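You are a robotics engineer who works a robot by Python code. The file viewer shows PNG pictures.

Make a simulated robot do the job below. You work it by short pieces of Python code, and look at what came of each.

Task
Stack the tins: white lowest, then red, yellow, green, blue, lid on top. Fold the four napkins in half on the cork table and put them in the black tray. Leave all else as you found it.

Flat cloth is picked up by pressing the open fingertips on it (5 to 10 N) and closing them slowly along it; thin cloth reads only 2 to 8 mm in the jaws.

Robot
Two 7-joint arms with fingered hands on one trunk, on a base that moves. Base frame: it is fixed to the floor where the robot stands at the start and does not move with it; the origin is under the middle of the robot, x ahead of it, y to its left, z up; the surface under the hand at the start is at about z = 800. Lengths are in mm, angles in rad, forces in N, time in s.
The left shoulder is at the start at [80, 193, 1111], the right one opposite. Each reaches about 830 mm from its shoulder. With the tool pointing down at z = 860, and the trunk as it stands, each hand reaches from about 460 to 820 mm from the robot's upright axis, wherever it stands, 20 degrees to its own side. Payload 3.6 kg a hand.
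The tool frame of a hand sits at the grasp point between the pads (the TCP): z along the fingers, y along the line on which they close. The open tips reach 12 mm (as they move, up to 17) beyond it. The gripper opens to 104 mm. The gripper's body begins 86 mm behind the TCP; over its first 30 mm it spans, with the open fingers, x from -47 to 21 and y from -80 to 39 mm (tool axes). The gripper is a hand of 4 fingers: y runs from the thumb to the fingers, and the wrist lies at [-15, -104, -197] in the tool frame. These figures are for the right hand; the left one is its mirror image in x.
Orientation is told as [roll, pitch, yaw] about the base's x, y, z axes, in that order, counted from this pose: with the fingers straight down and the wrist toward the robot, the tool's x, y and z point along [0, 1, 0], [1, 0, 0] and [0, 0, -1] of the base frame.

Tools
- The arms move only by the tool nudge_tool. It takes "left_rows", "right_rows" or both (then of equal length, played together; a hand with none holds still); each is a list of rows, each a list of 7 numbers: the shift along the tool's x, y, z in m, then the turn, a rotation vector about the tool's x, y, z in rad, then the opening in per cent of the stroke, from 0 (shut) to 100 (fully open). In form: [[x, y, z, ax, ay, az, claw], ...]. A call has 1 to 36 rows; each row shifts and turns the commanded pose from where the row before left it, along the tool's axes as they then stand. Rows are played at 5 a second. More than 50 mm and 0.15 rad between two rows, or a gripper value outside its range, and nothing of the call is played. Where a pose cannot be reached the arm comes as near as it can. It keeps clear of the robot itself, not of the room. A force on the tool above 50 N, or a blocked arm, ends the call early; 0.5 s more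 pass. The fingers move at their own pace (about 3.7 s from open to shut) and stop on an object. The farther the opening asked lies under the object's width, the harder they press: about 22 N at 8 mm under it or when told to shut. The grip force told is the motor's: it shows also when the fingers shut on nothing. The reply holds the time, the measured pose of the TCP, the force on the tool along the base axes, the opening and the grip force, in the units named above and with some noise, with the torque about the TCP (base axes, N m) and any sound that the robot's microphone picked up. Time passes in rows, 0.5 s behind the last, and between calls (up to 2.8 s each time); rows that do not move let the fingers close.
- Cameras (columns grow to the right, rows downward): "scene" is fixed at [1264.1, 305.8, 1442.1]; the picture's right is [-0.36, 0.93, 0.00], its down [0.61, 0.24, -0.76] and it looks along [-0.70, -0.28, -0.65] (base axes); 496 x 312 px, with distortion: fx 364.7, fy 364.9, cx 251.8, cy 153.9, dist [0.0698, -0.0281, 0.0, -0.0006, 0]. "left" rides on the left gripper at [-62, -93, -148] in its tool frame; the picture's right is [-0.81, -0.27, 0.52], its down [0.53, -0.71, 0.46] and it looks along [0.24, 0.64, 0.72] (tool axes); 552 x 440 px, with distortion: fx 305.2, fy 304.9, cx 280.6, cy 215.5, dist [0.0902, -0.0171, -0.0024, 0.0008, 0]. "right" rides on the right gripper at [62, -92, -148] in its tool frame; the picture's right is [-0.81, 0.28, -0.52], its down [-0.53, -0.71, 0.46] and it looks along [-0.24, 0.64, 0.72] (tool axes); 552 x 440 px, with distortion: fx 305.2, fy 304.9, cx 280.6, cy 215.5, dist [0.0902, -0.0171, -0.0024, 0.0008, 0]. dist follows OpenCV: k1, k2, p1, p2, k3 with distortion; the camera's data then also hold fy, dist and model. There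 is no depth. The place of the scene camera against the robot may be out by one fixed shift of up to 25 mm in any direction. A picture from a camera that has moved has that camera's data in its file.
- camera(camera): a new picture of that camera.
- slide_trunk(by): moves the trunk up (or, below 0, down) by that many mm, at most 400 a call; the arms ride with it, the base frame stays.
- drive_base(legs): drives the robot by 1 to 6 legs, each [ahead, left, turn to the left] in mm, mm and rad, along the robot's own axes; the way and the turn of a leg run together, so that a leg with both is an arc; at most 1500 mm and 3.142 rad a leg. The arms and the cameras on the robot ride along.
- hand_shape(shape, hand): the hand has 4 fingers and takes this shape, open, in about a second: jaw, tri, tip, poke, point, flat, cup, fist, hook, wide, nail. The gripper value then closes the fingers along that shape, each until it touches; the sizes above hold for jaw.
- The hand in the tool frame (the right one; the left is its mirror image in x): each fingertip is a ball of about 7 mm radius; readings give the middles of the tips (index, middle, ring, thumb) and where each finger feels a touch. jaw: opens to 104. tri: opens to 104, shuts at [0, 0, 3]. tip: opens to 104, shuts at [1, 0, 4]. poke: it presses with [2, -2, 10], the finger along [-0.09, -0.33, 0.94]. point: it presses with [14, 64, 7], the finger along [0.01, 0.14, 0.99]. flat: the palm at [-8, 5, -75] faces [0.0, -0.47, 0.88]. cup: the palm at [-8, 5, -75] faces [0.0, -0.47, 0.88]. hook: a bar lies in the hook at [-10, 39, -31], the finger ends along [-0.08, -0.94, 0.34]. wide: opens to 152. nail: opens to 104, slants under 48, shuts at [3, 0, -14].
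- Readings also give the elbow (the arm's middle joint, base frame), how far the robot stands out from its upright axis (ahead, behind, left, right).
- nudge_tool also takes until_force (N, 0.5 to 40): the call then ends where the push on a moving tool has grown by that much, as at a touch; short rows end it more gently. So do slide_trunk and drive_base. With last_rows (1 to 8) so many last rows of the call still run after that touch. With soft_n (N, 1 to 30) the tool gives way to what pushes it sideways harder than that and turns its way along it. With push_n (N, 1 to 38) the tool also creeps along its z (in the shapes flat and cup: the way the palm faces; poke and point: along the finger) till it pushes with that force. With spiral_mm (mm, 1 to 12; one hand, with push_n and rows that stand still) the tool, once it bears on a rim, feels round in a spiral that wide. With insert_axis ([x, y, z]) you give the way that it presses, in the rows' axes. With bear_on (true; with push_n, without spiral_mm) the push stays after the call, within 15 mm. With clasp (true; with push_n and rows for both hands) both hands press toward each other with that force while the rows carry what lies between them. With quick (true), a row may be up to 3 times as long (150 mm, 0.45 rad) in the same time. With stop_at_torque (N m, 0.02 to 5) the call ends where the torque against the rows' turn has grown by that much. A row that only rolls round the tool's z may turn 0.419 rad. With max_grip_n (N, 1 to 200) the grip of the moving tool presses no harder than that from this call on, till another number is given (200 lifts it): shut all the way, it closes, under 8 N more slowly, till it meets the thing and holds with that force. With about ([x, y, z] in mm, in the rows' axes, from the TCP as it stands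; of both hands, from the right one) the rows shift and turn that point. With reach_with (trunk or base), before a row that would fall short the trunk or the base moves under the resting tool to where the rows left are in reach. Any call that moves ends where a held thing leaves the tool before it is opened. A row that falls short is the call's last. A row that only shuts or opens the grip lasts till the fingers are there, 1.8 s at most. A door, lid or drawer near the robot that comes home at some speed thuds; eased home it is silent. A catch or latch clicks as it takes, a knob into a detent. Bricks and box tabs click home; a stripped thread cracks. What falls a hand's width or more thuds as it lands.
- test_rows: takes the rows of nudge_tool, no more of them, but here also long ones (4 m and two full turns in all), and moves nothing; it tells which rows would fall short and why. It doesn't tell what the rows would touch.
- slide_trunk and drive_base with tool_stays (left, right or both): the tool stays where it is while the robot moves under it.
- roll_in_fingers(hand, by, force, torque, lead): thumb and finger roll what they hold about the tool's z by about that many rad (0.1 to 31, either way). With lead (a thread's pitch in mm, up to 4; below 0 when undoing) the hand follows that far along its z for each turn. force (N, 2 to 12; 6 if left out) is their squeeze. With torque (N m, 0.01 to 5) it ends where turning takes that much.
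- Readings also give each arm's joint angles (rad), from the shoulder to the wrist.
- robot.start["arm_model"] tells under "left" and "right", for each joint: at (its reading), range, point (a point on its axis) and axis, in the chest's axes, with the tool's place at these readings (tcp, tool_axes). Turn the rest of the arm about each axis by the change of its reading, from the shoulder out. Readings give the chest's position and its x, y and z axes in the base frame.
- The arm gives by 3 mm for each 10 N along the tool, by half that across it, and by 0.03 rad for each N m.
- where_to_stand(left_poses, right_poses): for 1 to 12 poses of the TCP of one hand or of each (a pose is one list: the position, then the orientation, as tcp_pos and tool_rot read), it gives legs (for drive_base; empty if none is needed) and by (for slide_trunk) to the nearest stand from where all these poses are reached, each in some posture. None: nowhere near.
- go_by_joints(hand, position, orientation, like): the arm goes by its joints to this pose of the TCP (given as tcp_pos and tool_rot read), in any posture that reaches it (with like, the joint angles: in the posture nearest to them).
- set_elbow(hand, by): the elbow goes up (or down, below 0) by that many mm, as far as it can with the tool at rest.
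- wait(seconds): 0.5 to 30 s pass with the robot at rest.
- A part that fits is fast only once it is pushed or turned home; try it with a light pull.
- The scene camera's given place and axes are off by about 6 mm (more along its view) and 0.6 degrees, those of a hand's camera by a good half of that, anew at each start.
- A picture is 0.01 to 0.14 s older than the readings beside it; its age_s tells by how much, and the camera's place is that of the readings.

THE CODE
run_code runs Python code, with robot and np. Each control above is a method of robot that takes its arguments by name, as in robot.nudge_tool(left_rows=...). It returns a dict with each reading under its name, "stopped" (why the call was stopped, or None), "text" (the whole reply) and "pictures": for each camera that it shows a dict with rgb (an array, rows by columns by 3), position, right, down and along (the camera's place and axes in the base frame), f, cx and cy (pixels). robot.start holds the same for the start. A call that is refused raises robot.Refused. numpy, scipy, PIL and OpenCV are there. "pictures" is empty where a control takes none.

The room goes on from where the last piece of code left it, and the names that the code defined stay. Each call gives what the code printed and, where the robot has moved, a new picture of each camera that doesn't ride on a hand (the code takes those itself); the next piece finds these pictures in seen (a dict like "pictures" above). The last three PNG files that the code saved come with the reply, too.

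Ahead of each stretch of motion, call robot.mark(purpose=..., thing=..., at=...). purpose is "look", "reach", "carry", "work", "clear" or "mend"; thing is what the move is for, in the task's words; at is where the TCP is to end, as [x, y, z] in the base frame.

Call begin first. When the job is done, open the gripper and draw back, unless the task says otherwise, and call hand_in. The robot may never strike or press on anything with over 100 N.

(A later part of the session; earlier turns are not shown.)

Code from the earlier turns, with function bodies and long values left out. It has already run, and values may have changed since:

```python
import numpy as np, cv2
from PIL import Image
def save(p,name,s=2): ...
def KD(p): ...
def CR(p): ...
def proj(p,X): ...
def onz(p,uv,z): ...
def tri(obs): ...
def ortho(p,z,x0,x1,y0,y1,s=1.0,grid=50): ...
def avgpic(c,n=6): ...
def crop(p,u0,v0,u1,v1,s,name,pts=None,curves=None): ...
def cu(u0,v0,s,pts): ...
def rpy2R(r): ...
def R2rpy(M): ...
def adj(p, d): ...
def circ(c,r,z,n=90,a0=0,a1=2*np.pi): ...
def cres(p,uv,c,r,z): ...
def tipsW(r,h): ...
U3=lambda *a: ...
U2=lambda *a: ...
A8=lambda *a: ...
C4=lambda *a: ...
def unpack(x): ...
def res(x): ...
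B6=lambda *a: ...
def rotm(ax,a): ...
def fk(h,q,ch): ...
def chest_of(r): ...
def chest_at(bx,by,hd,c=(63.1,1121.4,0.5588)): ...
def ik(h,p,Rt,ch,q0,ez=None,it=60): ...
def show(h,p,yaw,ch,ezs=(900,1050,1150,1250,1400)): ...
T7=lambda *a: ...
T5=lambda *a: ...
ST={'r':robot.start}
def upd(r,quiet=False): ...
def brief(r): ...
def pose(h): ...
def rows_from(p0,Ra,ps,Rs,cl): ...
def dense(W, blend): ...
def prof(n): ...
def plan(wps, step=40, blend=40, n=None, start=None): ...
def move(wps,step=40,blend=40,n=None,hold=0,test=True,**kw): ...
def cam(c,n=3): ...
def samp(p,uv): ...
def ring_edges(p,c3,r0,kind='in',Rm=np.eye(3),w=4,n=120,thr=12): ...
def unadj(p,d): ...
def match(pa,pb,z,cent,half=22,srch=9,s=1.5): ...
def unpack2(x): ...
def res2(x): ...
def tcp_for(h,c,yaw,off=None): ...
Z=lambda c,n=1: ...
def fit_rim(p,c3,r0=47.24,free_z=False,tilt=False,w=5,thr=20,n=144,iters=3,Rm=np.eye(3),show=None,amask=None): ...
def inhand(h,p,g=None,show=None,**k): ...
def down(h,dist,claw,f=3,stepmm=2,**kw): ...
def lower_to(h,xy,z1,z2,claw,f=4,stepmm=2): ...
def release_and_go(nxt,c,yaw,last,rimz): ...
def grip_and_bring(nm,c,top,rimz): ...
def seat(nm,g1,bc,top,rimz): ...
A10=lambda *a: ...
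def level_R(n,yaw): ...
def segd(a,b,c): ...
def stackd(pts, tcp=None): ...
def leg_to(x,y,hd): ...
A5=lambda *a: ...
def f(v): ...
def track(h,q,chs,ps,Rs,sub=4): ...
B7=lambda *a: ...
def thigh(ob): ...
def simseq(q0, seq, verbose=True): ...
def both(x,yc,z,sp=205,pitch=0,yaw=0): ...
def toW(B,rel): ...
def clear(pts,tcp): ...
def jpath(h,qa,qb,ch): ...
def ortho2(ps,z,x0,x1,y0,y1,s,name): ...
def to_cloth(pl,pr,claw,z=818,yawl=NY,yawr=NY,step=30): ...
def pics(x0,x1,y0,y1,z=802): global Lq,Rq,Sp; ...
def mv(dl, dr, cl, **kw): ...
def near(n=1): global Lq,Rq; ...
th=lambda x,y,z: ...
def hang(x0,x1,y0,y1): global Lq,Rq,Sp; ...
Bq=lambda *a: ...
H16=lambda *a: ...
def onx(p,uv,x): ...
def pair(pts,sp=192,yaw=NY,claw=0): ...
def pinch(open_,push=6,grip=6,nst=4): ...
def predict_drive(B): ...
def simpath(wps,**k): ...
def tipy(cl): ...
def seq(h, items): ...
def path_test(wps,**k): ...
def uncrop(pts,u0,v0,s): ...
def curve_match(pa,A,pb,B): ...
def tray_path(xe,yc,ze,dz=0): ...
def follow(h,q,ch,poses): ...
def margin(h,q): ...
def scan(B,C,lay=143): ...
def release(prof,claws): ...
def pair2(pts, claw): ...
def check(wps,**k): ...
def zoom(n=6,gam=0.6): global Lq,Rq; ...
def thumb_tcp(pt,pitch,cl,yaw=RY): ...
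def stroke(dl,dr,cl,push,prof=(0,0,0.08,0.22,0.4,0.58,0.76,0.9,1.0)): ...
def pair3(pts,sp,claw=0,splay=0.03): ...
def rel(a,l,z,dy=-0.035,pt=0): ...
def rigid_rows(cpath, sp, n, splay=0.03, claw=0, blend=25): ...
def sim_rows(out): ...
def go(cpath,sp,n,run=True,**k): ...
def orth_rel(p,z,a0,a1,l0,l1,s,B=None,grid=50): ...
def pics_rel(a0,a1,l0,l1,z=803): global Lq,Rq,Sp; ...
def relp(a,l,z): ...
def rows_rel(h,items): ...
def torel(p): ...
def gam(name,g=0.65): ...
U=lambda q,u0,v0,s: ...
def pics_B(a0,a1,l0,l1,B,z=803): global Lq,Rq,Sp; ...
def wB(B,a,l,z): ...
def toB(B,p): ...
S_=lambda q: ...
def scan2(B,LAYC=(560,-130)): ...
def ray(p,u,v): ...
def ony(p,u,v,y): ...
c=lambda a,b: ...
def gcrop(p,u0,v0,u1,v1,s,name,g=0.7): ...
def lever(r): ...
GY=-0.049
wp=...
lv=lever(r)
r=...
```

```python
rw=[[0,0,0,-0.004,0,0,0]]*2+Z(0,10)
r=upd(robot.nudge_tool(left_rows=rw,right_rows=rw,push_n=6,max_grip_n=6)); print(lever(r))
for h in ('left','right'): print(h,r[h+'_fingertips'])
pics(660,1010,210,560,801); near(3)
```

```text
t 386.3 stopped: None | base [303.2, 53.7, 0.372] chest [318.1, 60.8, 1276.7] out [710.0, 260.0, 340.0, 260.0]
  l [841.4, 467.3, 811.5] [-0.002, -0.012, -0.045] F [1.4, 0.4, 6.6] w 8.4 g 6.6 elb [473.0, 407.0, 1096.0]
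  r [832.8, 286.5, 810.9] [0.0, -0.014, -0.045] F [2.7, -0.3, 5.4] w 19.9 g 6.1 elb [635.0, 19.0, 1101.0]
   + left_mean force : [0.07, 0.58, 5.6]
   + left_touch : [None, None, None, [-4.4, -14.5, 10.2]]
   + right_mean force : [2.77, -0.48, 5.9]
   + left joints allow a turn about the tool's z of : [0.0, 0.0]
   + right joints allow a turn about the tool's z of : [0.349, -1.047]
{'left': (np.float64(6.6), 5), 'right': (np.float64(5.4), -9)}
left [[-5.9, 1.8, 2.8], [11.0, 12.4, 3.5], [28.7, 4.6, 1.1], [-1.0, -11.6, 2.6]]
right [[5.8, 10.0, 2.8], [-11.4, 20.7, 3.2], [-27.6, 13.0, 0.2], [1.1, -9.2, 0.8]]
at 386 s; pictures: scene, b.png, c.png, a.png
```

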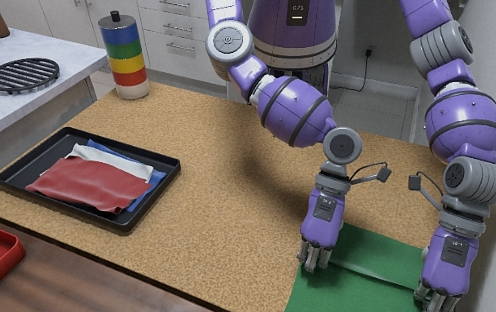

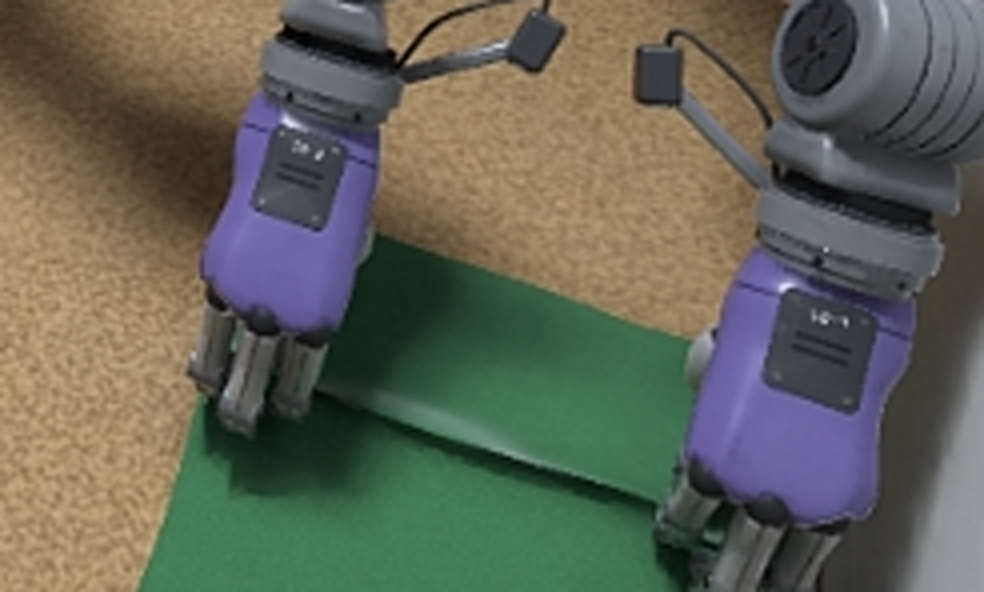

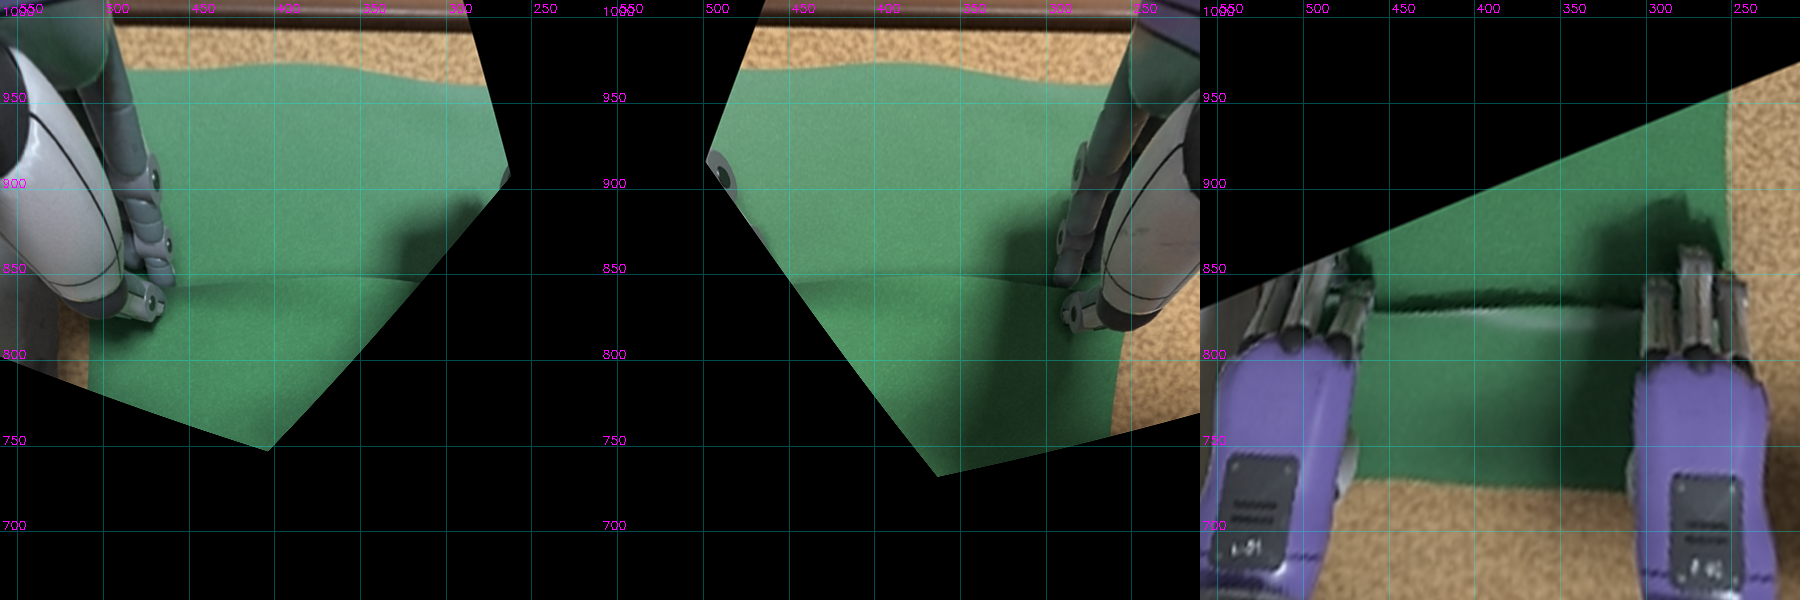

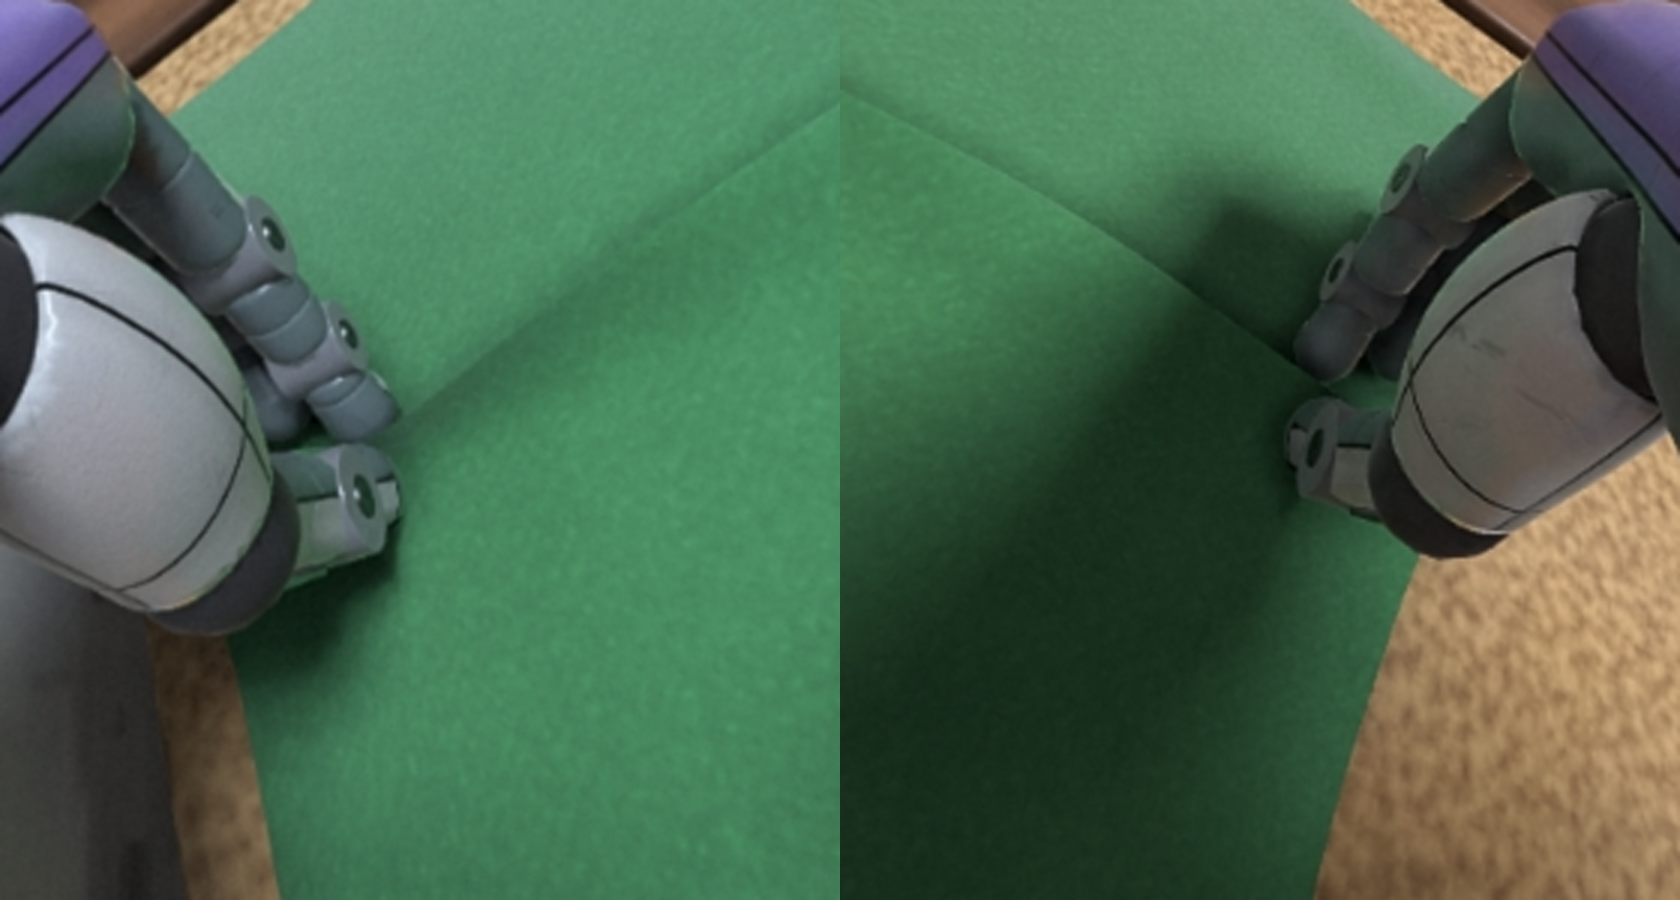

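```python
zoom(8,0.55)
Sp=cam('scene',10); gcrop(Sp,290,235,350,285,18,'b.png',0.6)
```

```text
at 386 s; pictures: a.png, b.png
```

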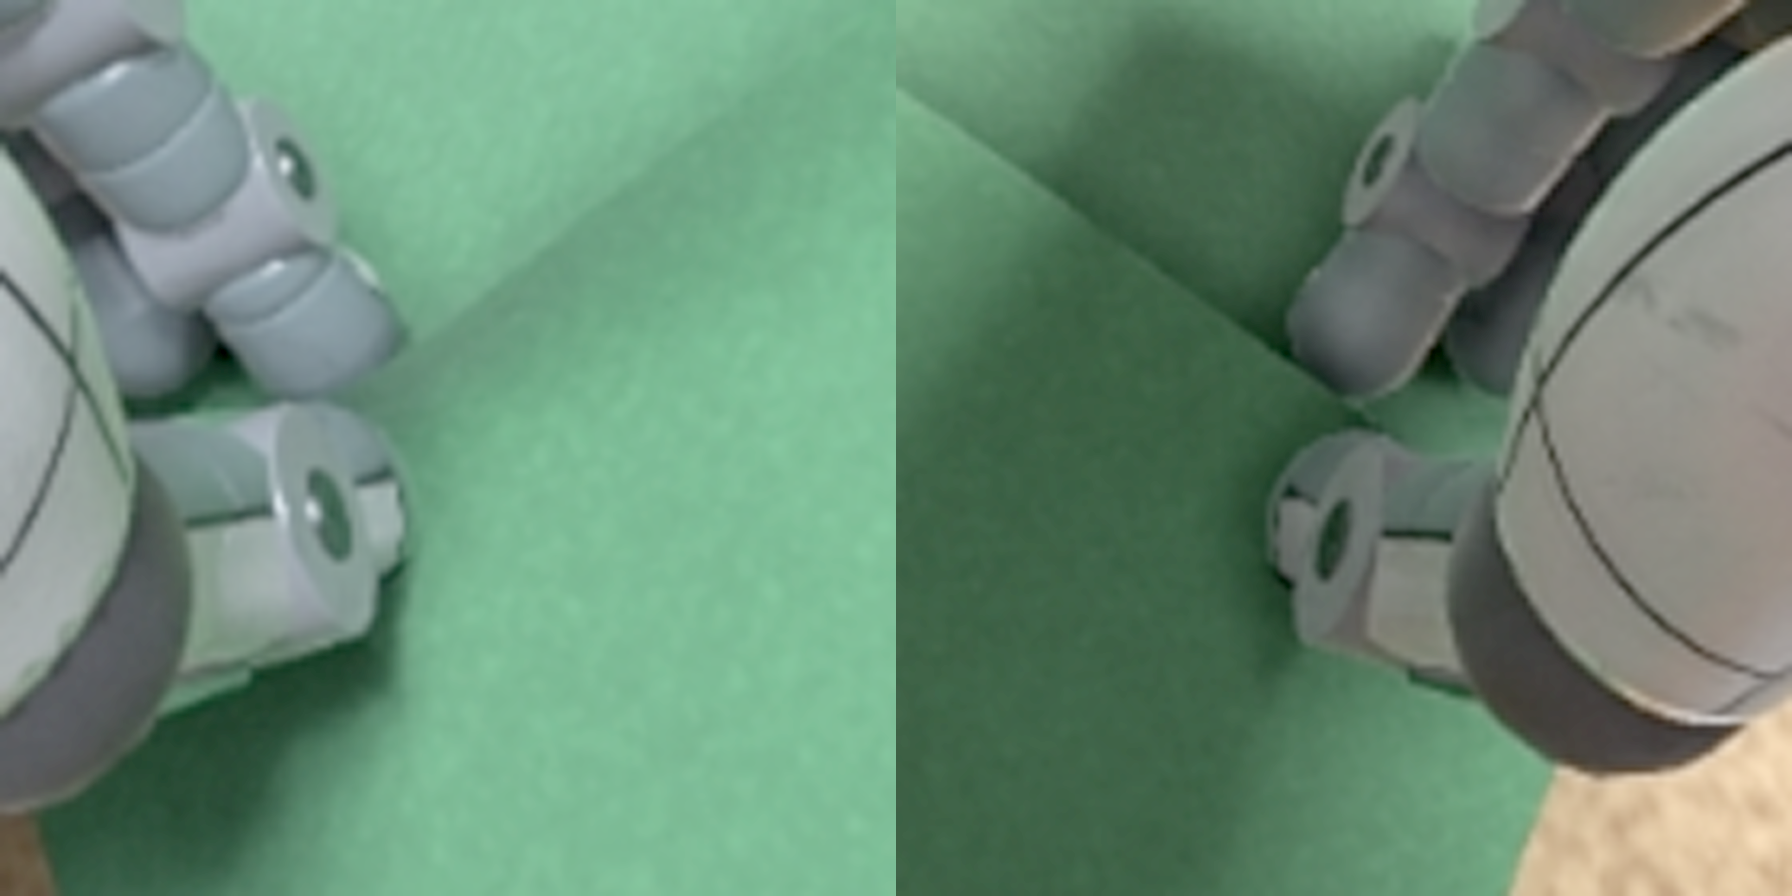

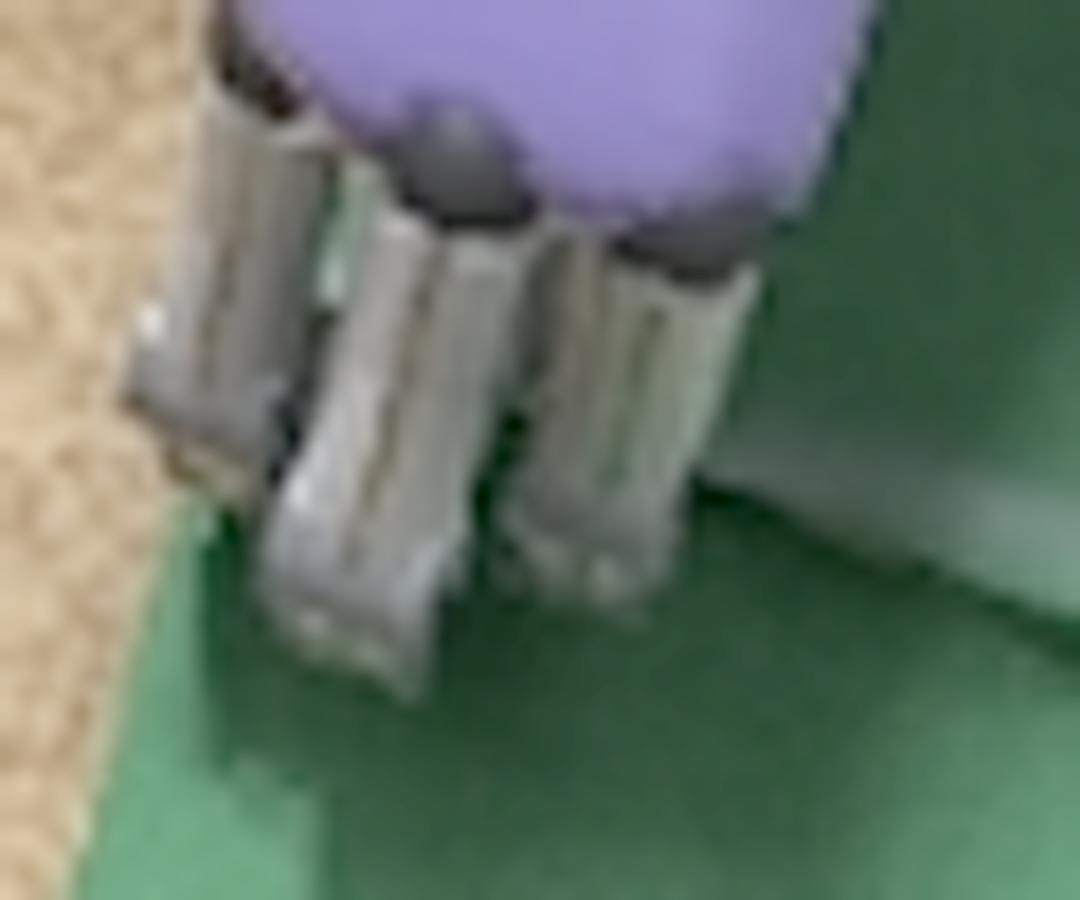

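```python
r=upd(robot.nudge_tool(left_rows=Z(0,4),right_rows=Z(0,4),push_n=5,max_grip_n=13)); print(lever(r))
for h in ('left','right'): print(h,r[h+'_fingertips'])
pics(660,1010,210,560,801); zoom(8,0.55)
```

```text
t 387.7 stopped: None | base [303.2, 53.7, 0.372] chest [318.1, 60.8, 1276.7] out [700.0, 260.0, 340.0, 260.0]
  l [840.7, 466.4, 811.5] [-0.004, -0.01, -0.047] F [-0.7, -1.7, 4.9] w 2.4 g 12.8 elb [472.0, 407.0, 1096.0]
  r [831.9, 286.5, 811.3] [0.002, -0.01, -0.045] F [2.2, -0.4, 4.8] w 11.9 g 13.0 elb [635.0, 18.0, 1100.0]
   + left_mean force : [-0.54, -1.36, 5.03]
   + left_touch : [[-1.4, 6.1, 7.0], None, None, [-1.0, -13.6, 11.3]]
   + right_mean force : [2.03, -0.76, 5.36]
   + left joints allow a turn about the tool's z of : [0.0, 0.0]
   + right joints allow a turn about the tool's z of : [0.349, -1.047]
{'left': (np.float64(4.9), 4), 'right': (np.float64(4.8), 8)}
left [[-0.9, 2.4, 4.0], [10.6, 5.9, 2.0], [27.9, -0.4, 0.7], [1.8, -10.1, 2.1]]
right [[5.8, 8.1, 2.7], [-11.5, 13.8, 4.1], [-28.3, 8.3, -0.2], [1.8, -3.9, 0.0]]
at 388 s; pictures: scene, b.png, c.png, a.png
```

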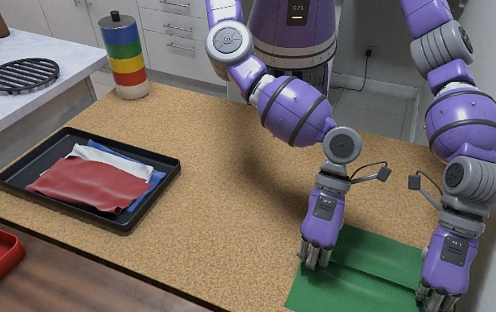

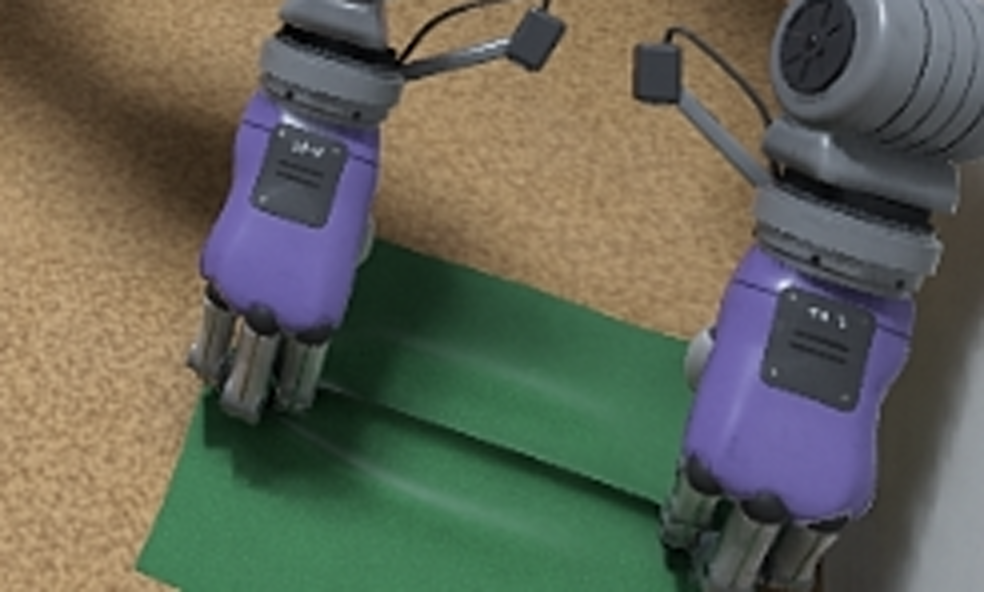

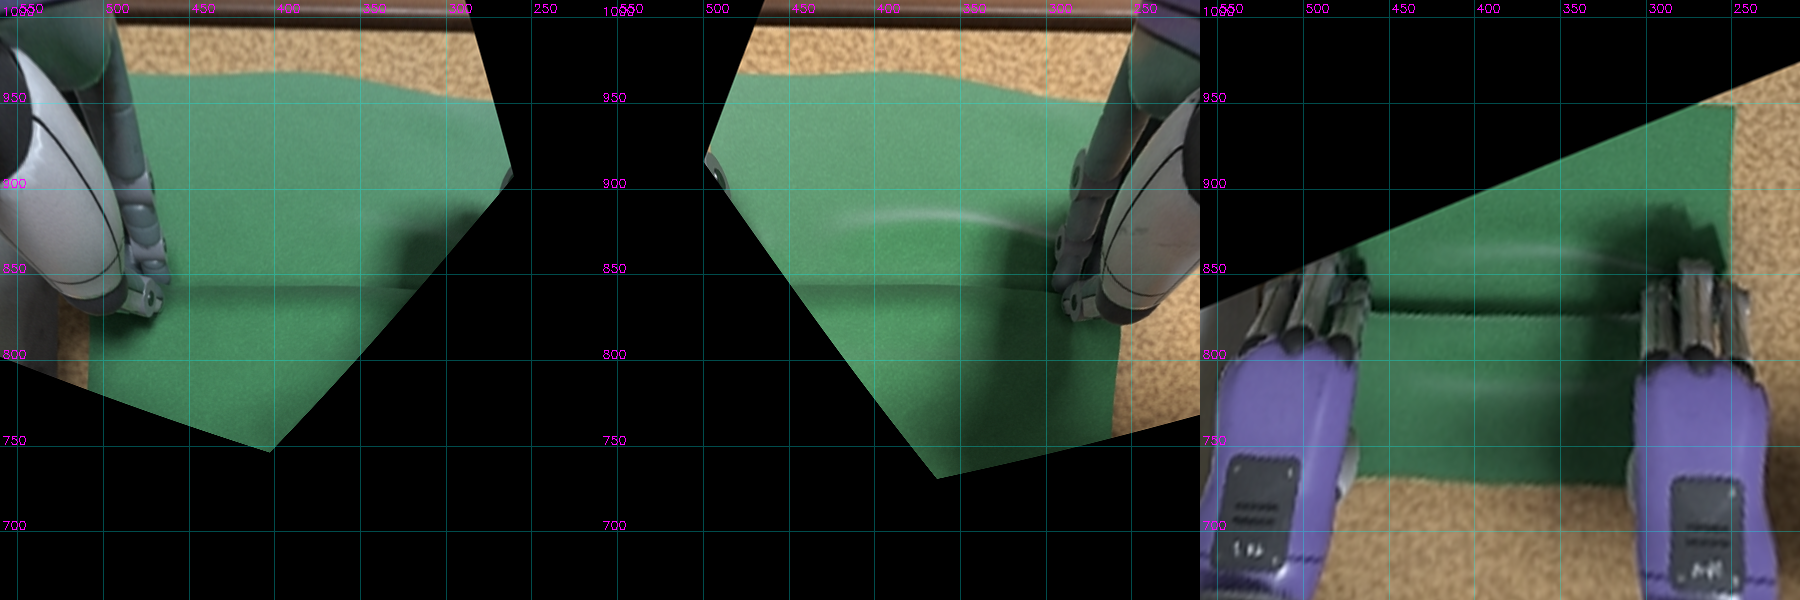

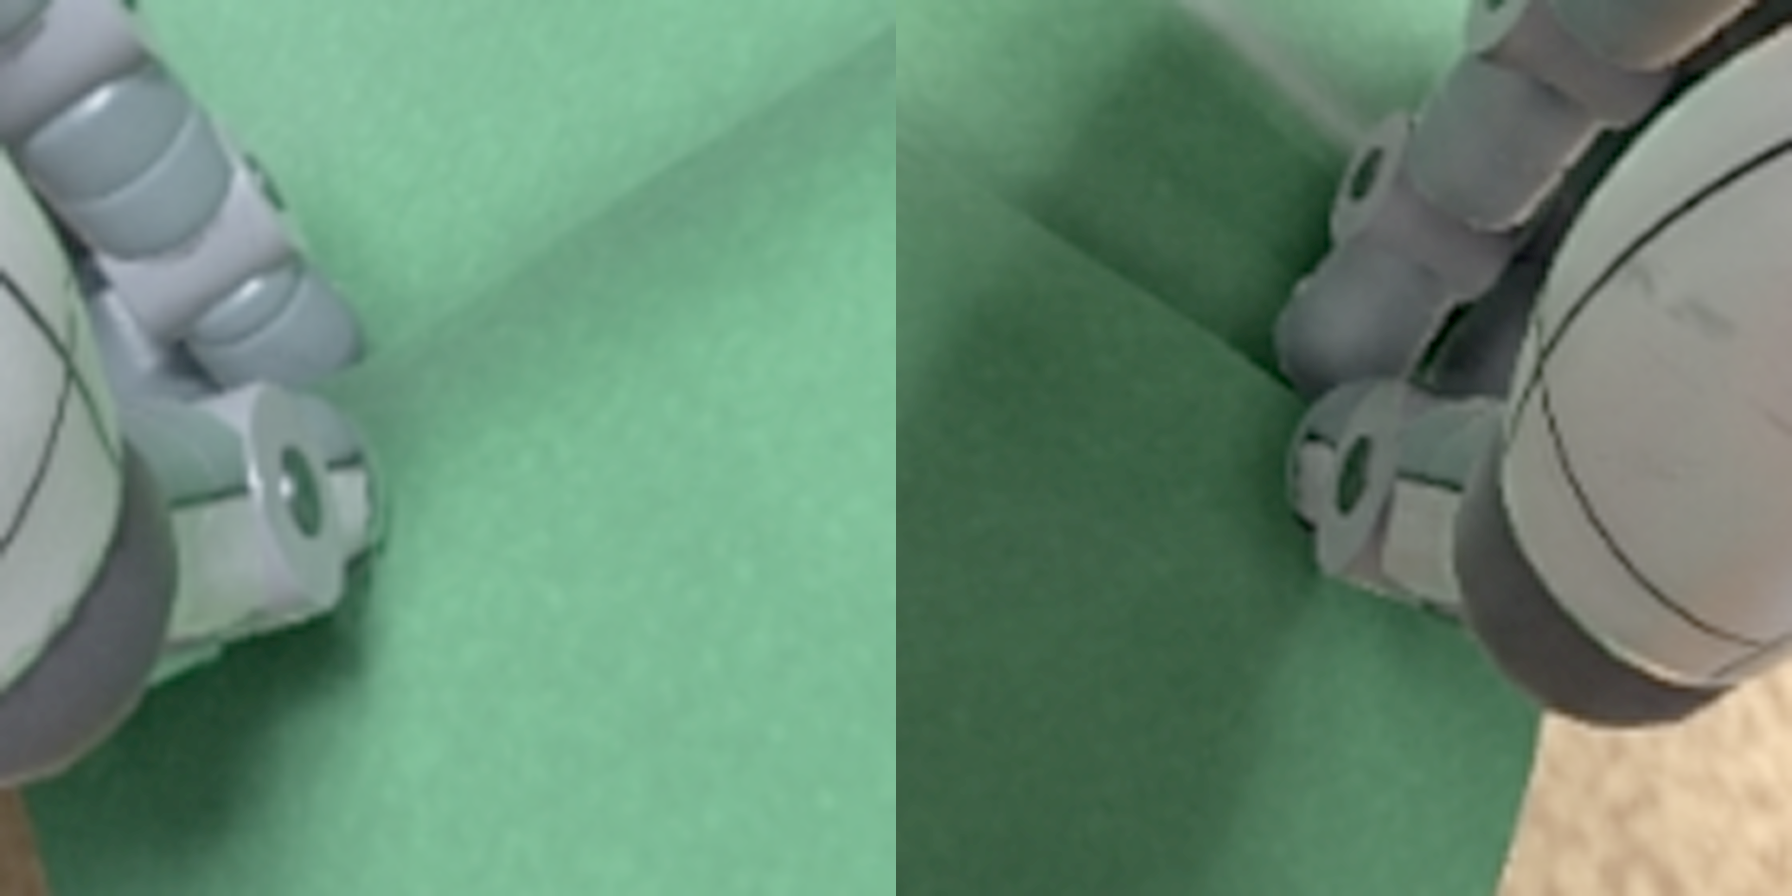

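```python
robot.mark(purpose="work",thing="green napkin",at=[835,377,840])
rw=[[0,0,-d/1000,0.002 if i>1 else 0,0,0,0] for i,d in enumerate([2,2,3,5,7,7,5])]
r=upd(robot.nudge_tool(left_rows=rw,right_rows=rw))
for h in ('left','right'): print(h,r[h+'_fingertips'])
pics(660,1010,210,560,801); near(3)
```

```text
t 389.9 stopped: stopped in row 6 (right hand): the held thing left the tool; the commanded pose is now the measured one | base [303.2, 53.7, 0.372] chest [318.5, 61.3, 1276.7] out [700.0, 260.0, 350.0, 260.0]
  l [839.0, 468.2, 833.4] [-0.003, 0.0, -0.045] F [0.0, 0.0, 0.0] w 2.4 g 13.1 elb [462.0, 420.0, 1097.0]
  r [830.6, 286.4, 832.7] [-0.002, 0.002, -0.045] F [0.5, -0.2, 0.1] w 0.0 g 0.0 elb [644.0, 10.0, 1106.0]
   + left joints allow a turn about the tool's z of : [0.175, -1.047]
   + right joints allow a turn about the tool's z of : [0.524, -1.222]
   + stopped in row 6 (right hand) : the held thing left the tool; the commanded pose is now the measured one
left [[-2.0, 3.5, 4.5], [10.6, 5.9, 2.0], [27.9, -0.4, 0.7], [1.8, -10.1, 2.1]]
right [[5.2, 6.1, 4.7], [-11.5, 9.1, 3.1], [-28.0, 3.7, -0.4], [-1.0, -6.1, 2.9]]
at 391 s; pictures: scene, b.png, c.png, a.png
```

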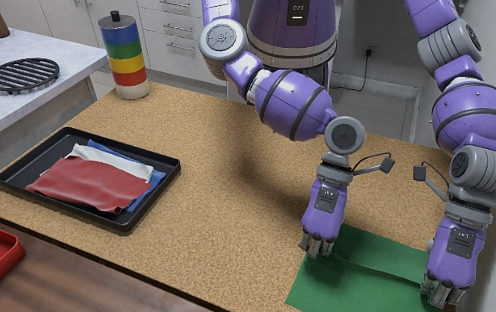

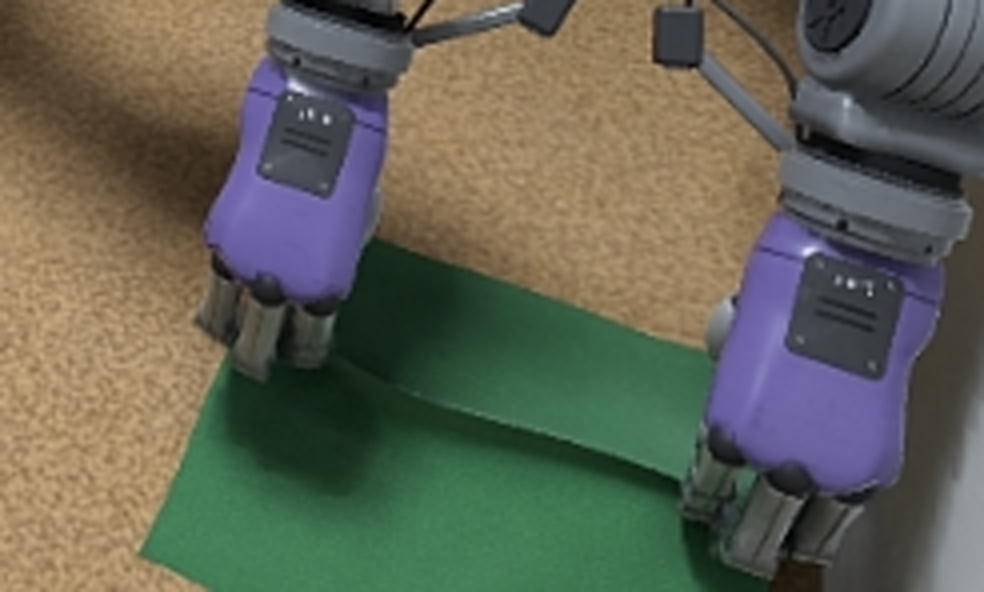

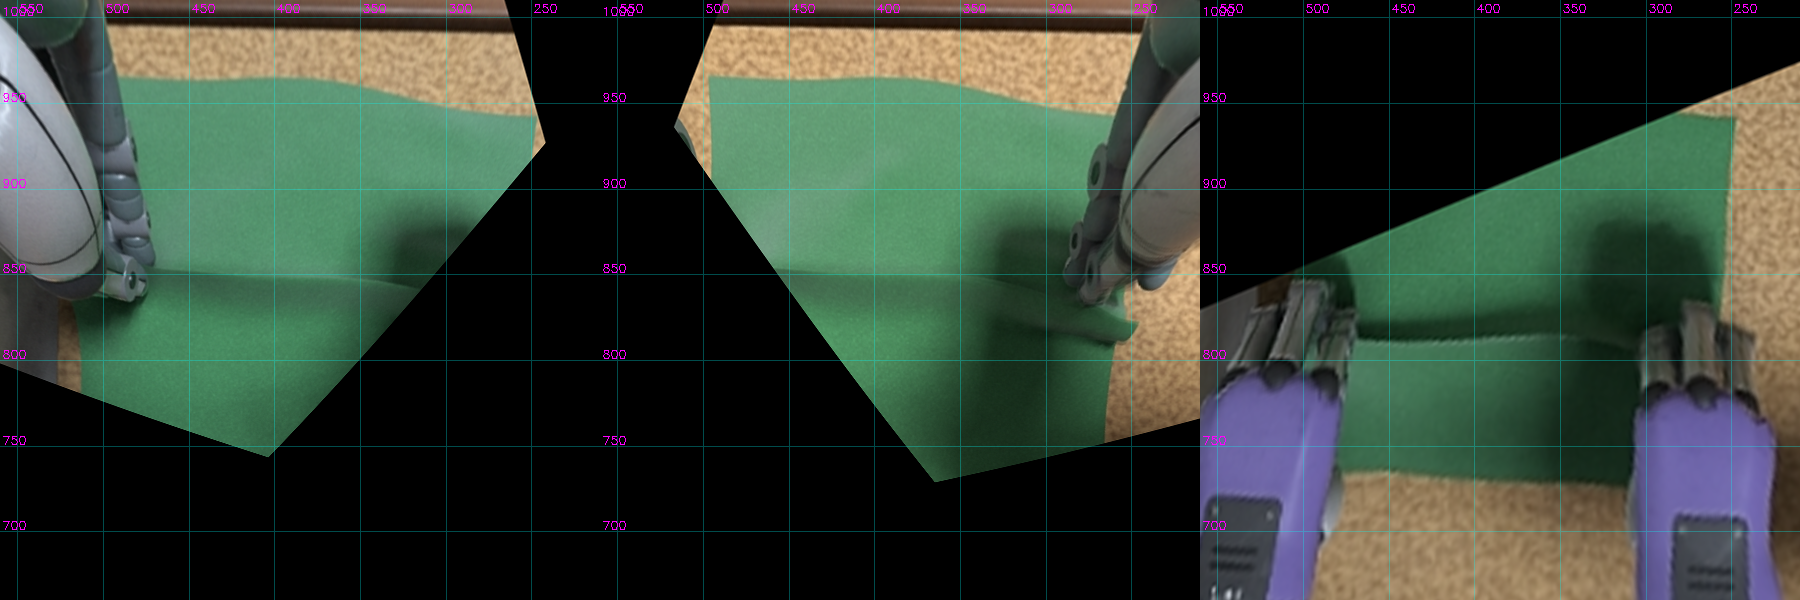

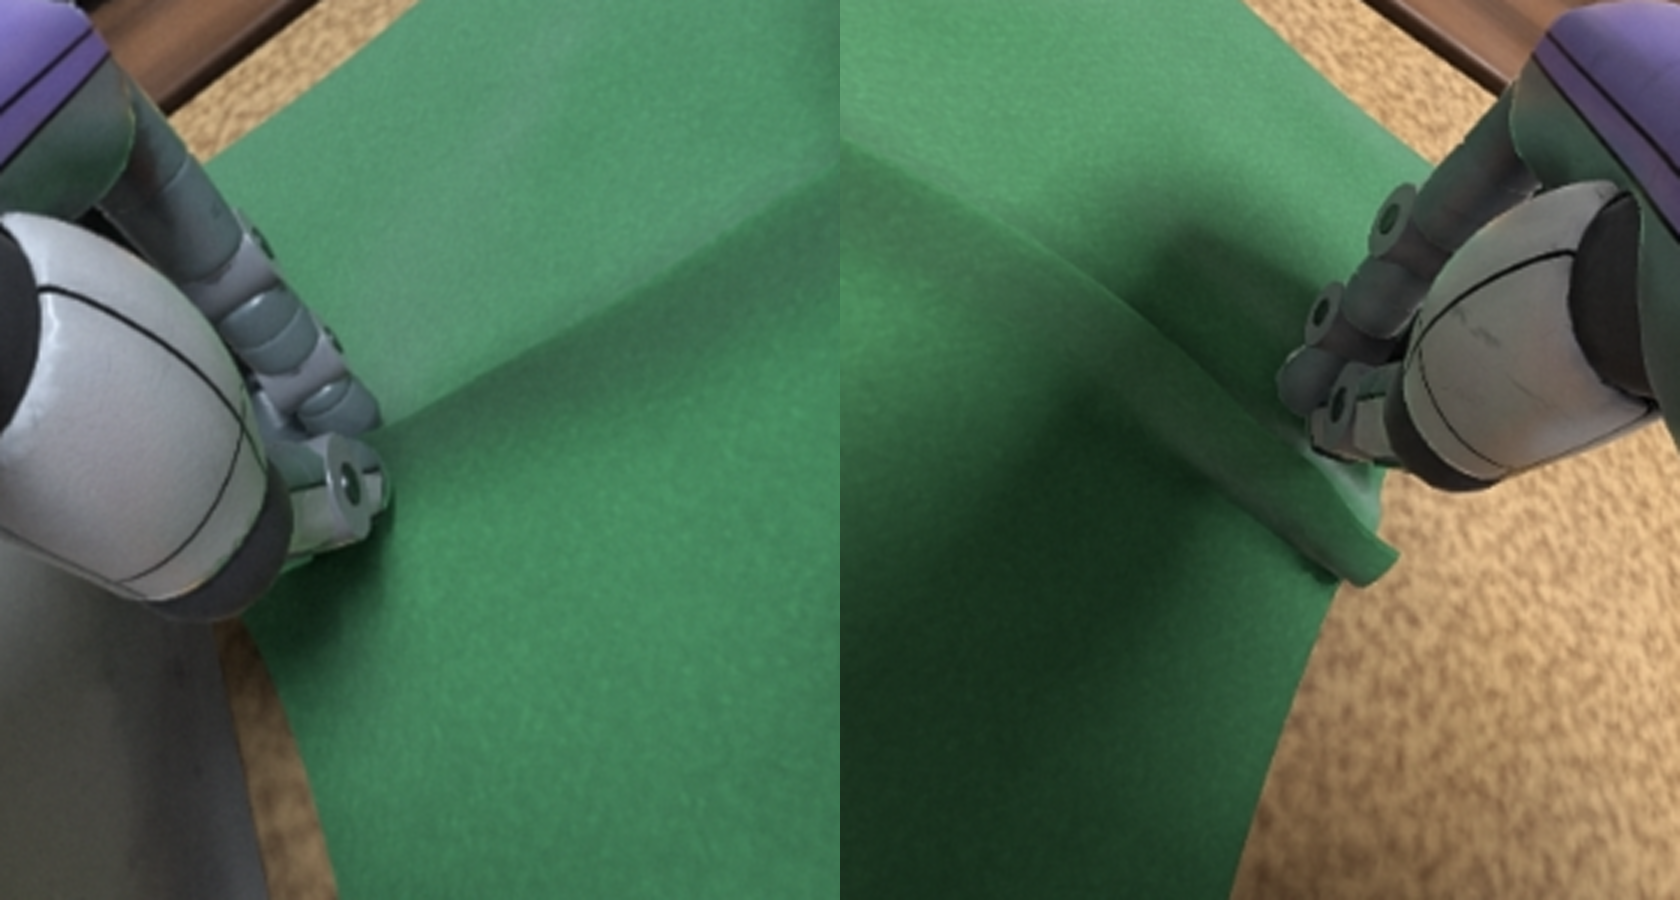

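```python
Rq=cam('right',8);Lq=cam('left',8);Sp=cam('scene',10)
gcrop(Rq,150,200,330,360,7,'a.png',0.55); gcrop(Sp,285,225,385,290,13,'b.png',0.6)
ims=[]
for z in (812,820):
    ims.append(np.concatenate([ortho(p,z,770,890,230,400,3.4,grid=20) for p in (Lq,Rq,Sp)],1))
im=np.concatenate(ims,0).astype(float)/255; Image.fromarray((255*im**0.7).astype(np.uint8)).save('c.png')
```

```text
at 391 s; pictures: a.png, b.png, c.png
```

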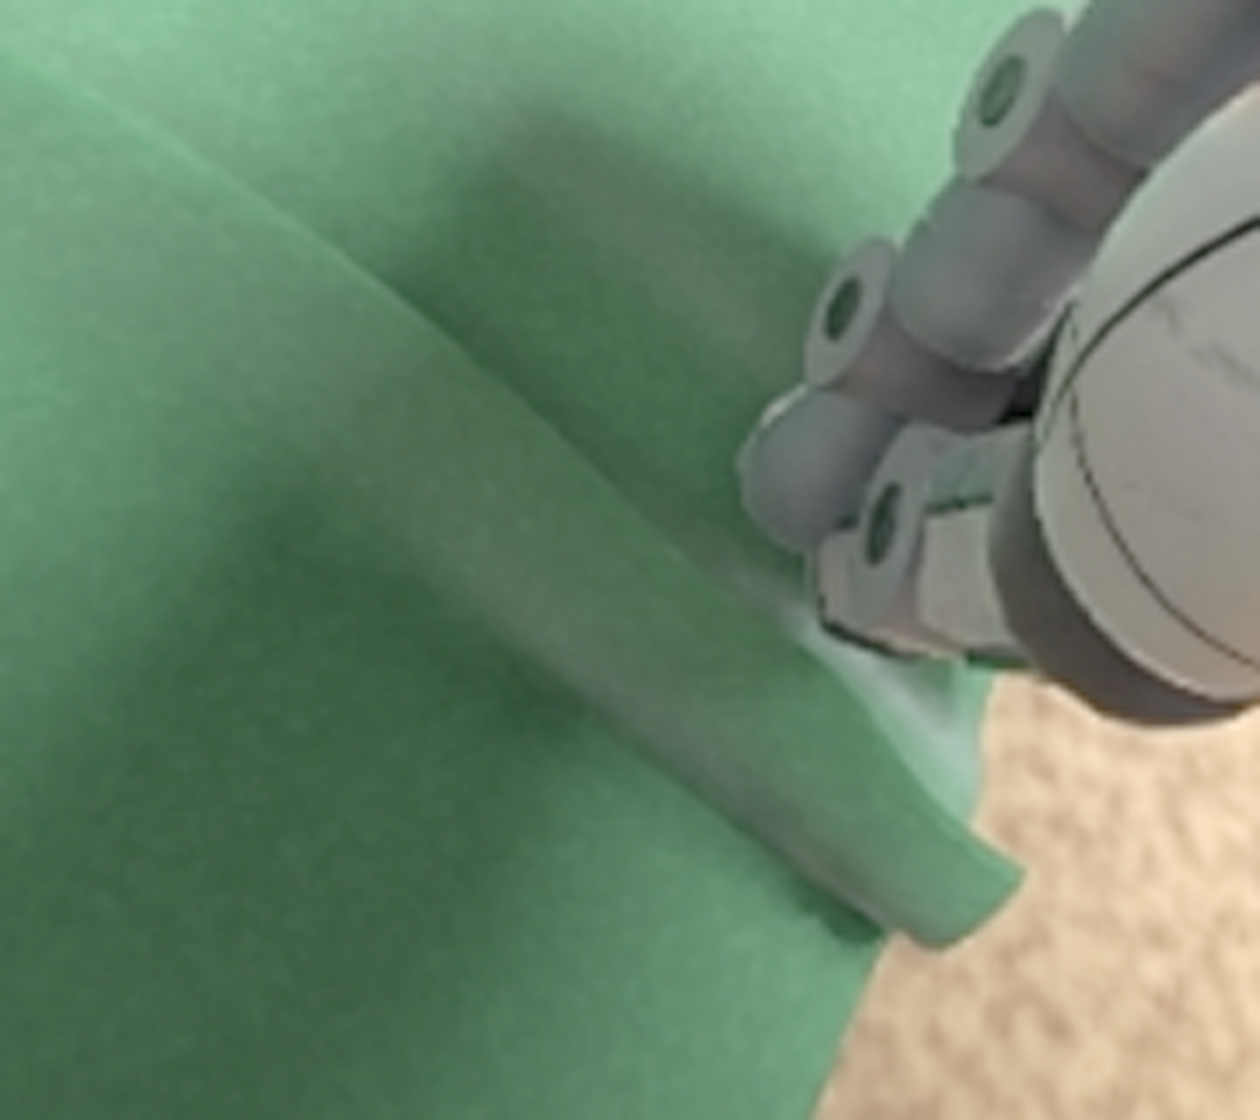

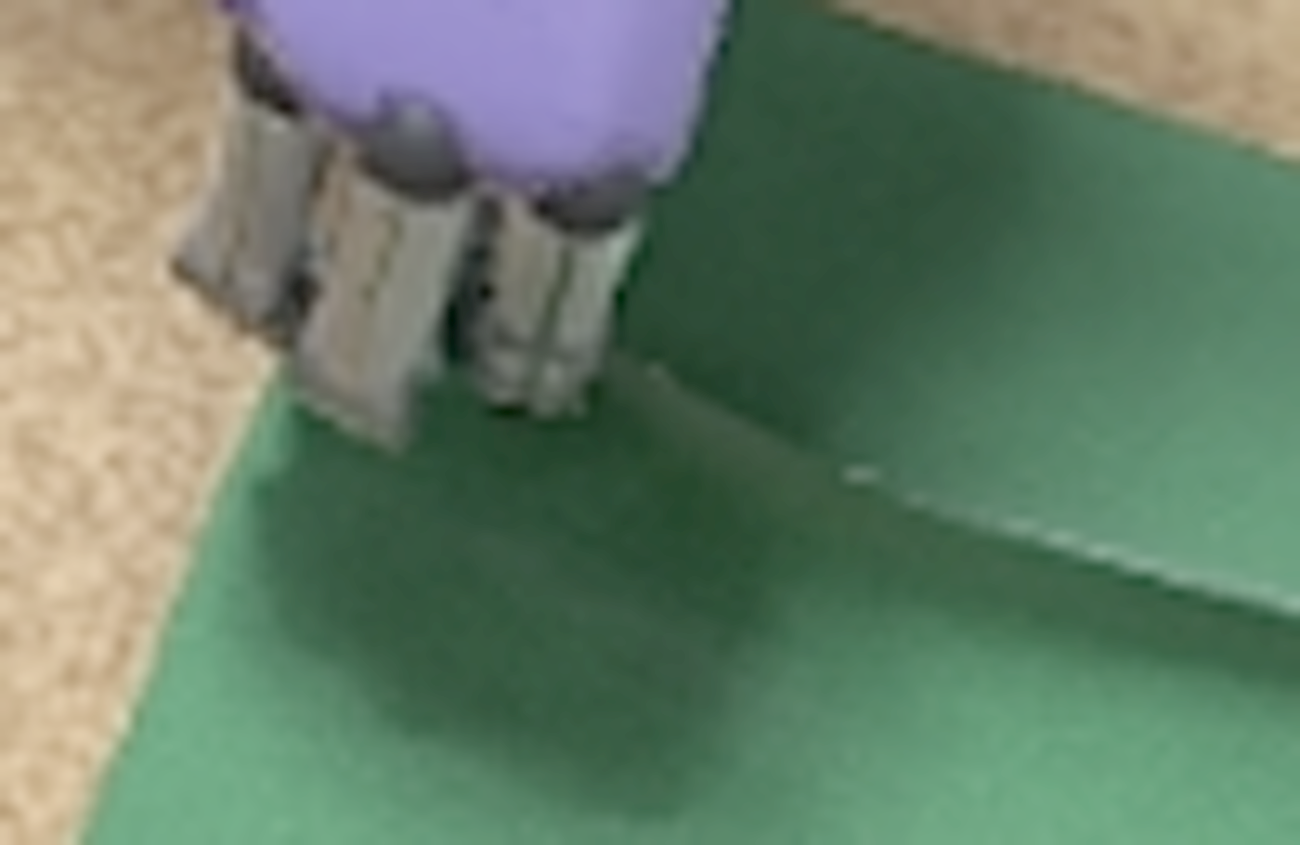

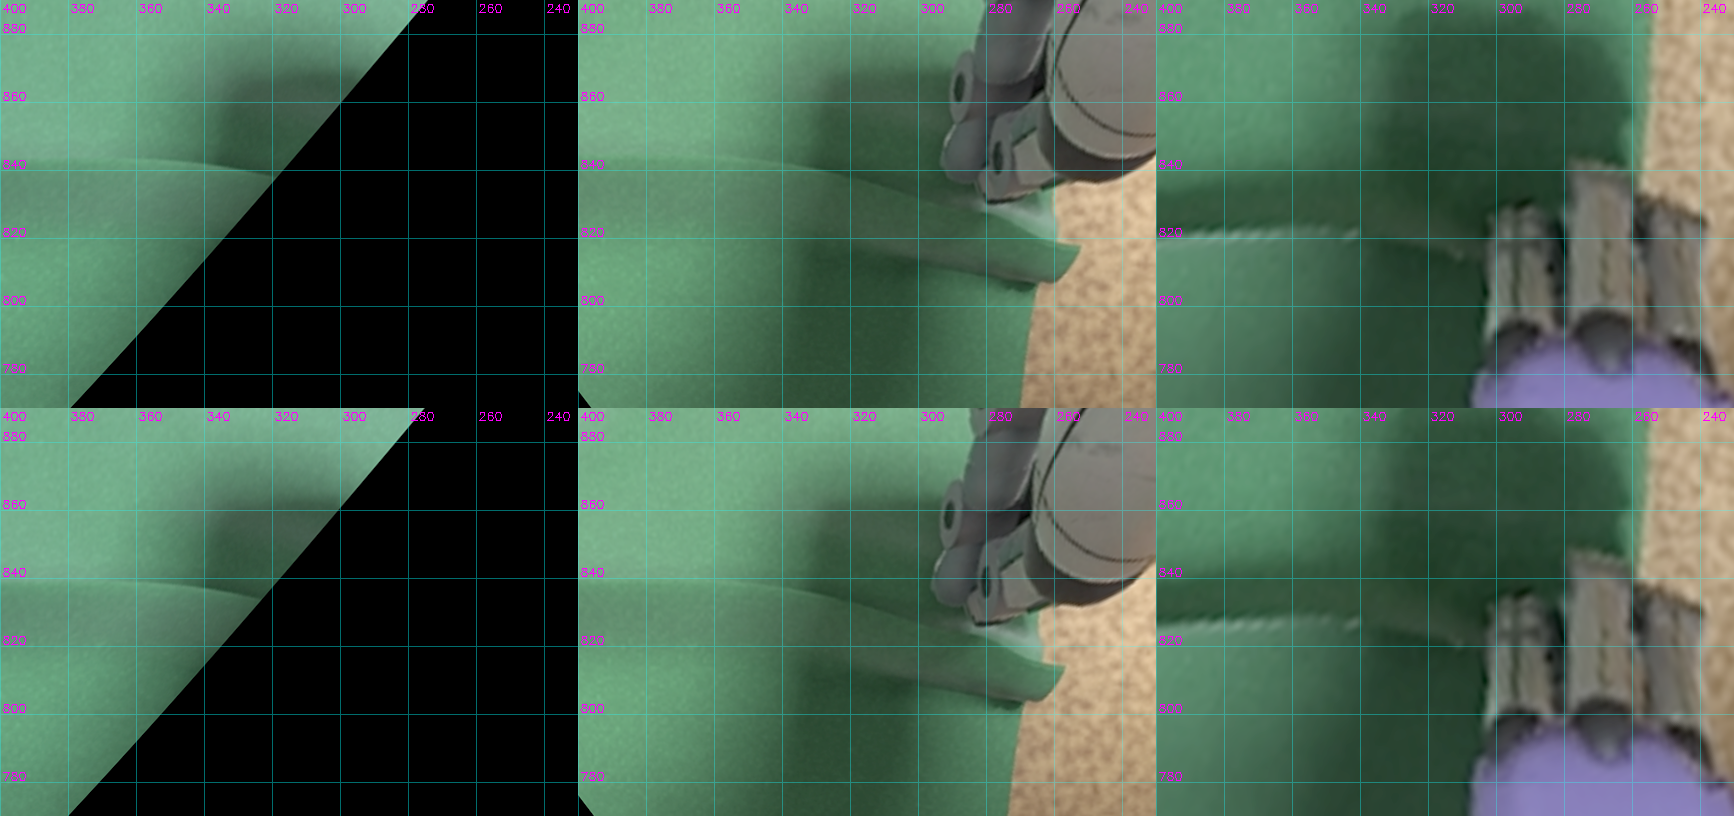

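```python
robot.mark(purpose="mend",thing="green napkin",at=[820,289,813])
p,Rr=pose('right'); Rt=rpy2R([0,-0.003,-0.06])
P=[(829,286.5,834),(827,287,835),(824,288,835),(822,289,834),(820.5,289,831),(820,289,826),(820,289,820),(820,289,815.5),(820,289,813.5)]
r=upd(robot.nudge_tool(right_rows=rows_from(p,Rr,[np.array(a,float) for a in P],[Rt]*len(P),[8,15,22,28,33,34,34,34,34])))
print(lever(r)); near(3)
```

```text
t 393.6 stopped: None | base [303.2, 53.7, 0.372] chest [318.6, 61.3, 1276.7] out [700.0, 260.0, 350.0, 260.0]
  l [839.2, 468.1, 833.6] [-0.003, 0.0, -0.045] F [-0.1, 0.0, 0.0] w 2.4 g 13.3 elb [462.0, 420.0, 1097.0]
  r [820.1, 289.0, 813.6] [0.002, -0.007, -0.059] F [0.3, -0.2, -0.1] w 32.9 g 0.1 elb [634.0, 16.0, 1097.0]
   + right joints allow a turn about the tool's z of : [0.349, -1.222]
{'left': (np.float64(0.0), -3), 'right': (np.float64(-0.1), 69)}
at 394 s; pictures: scene, a.png
```

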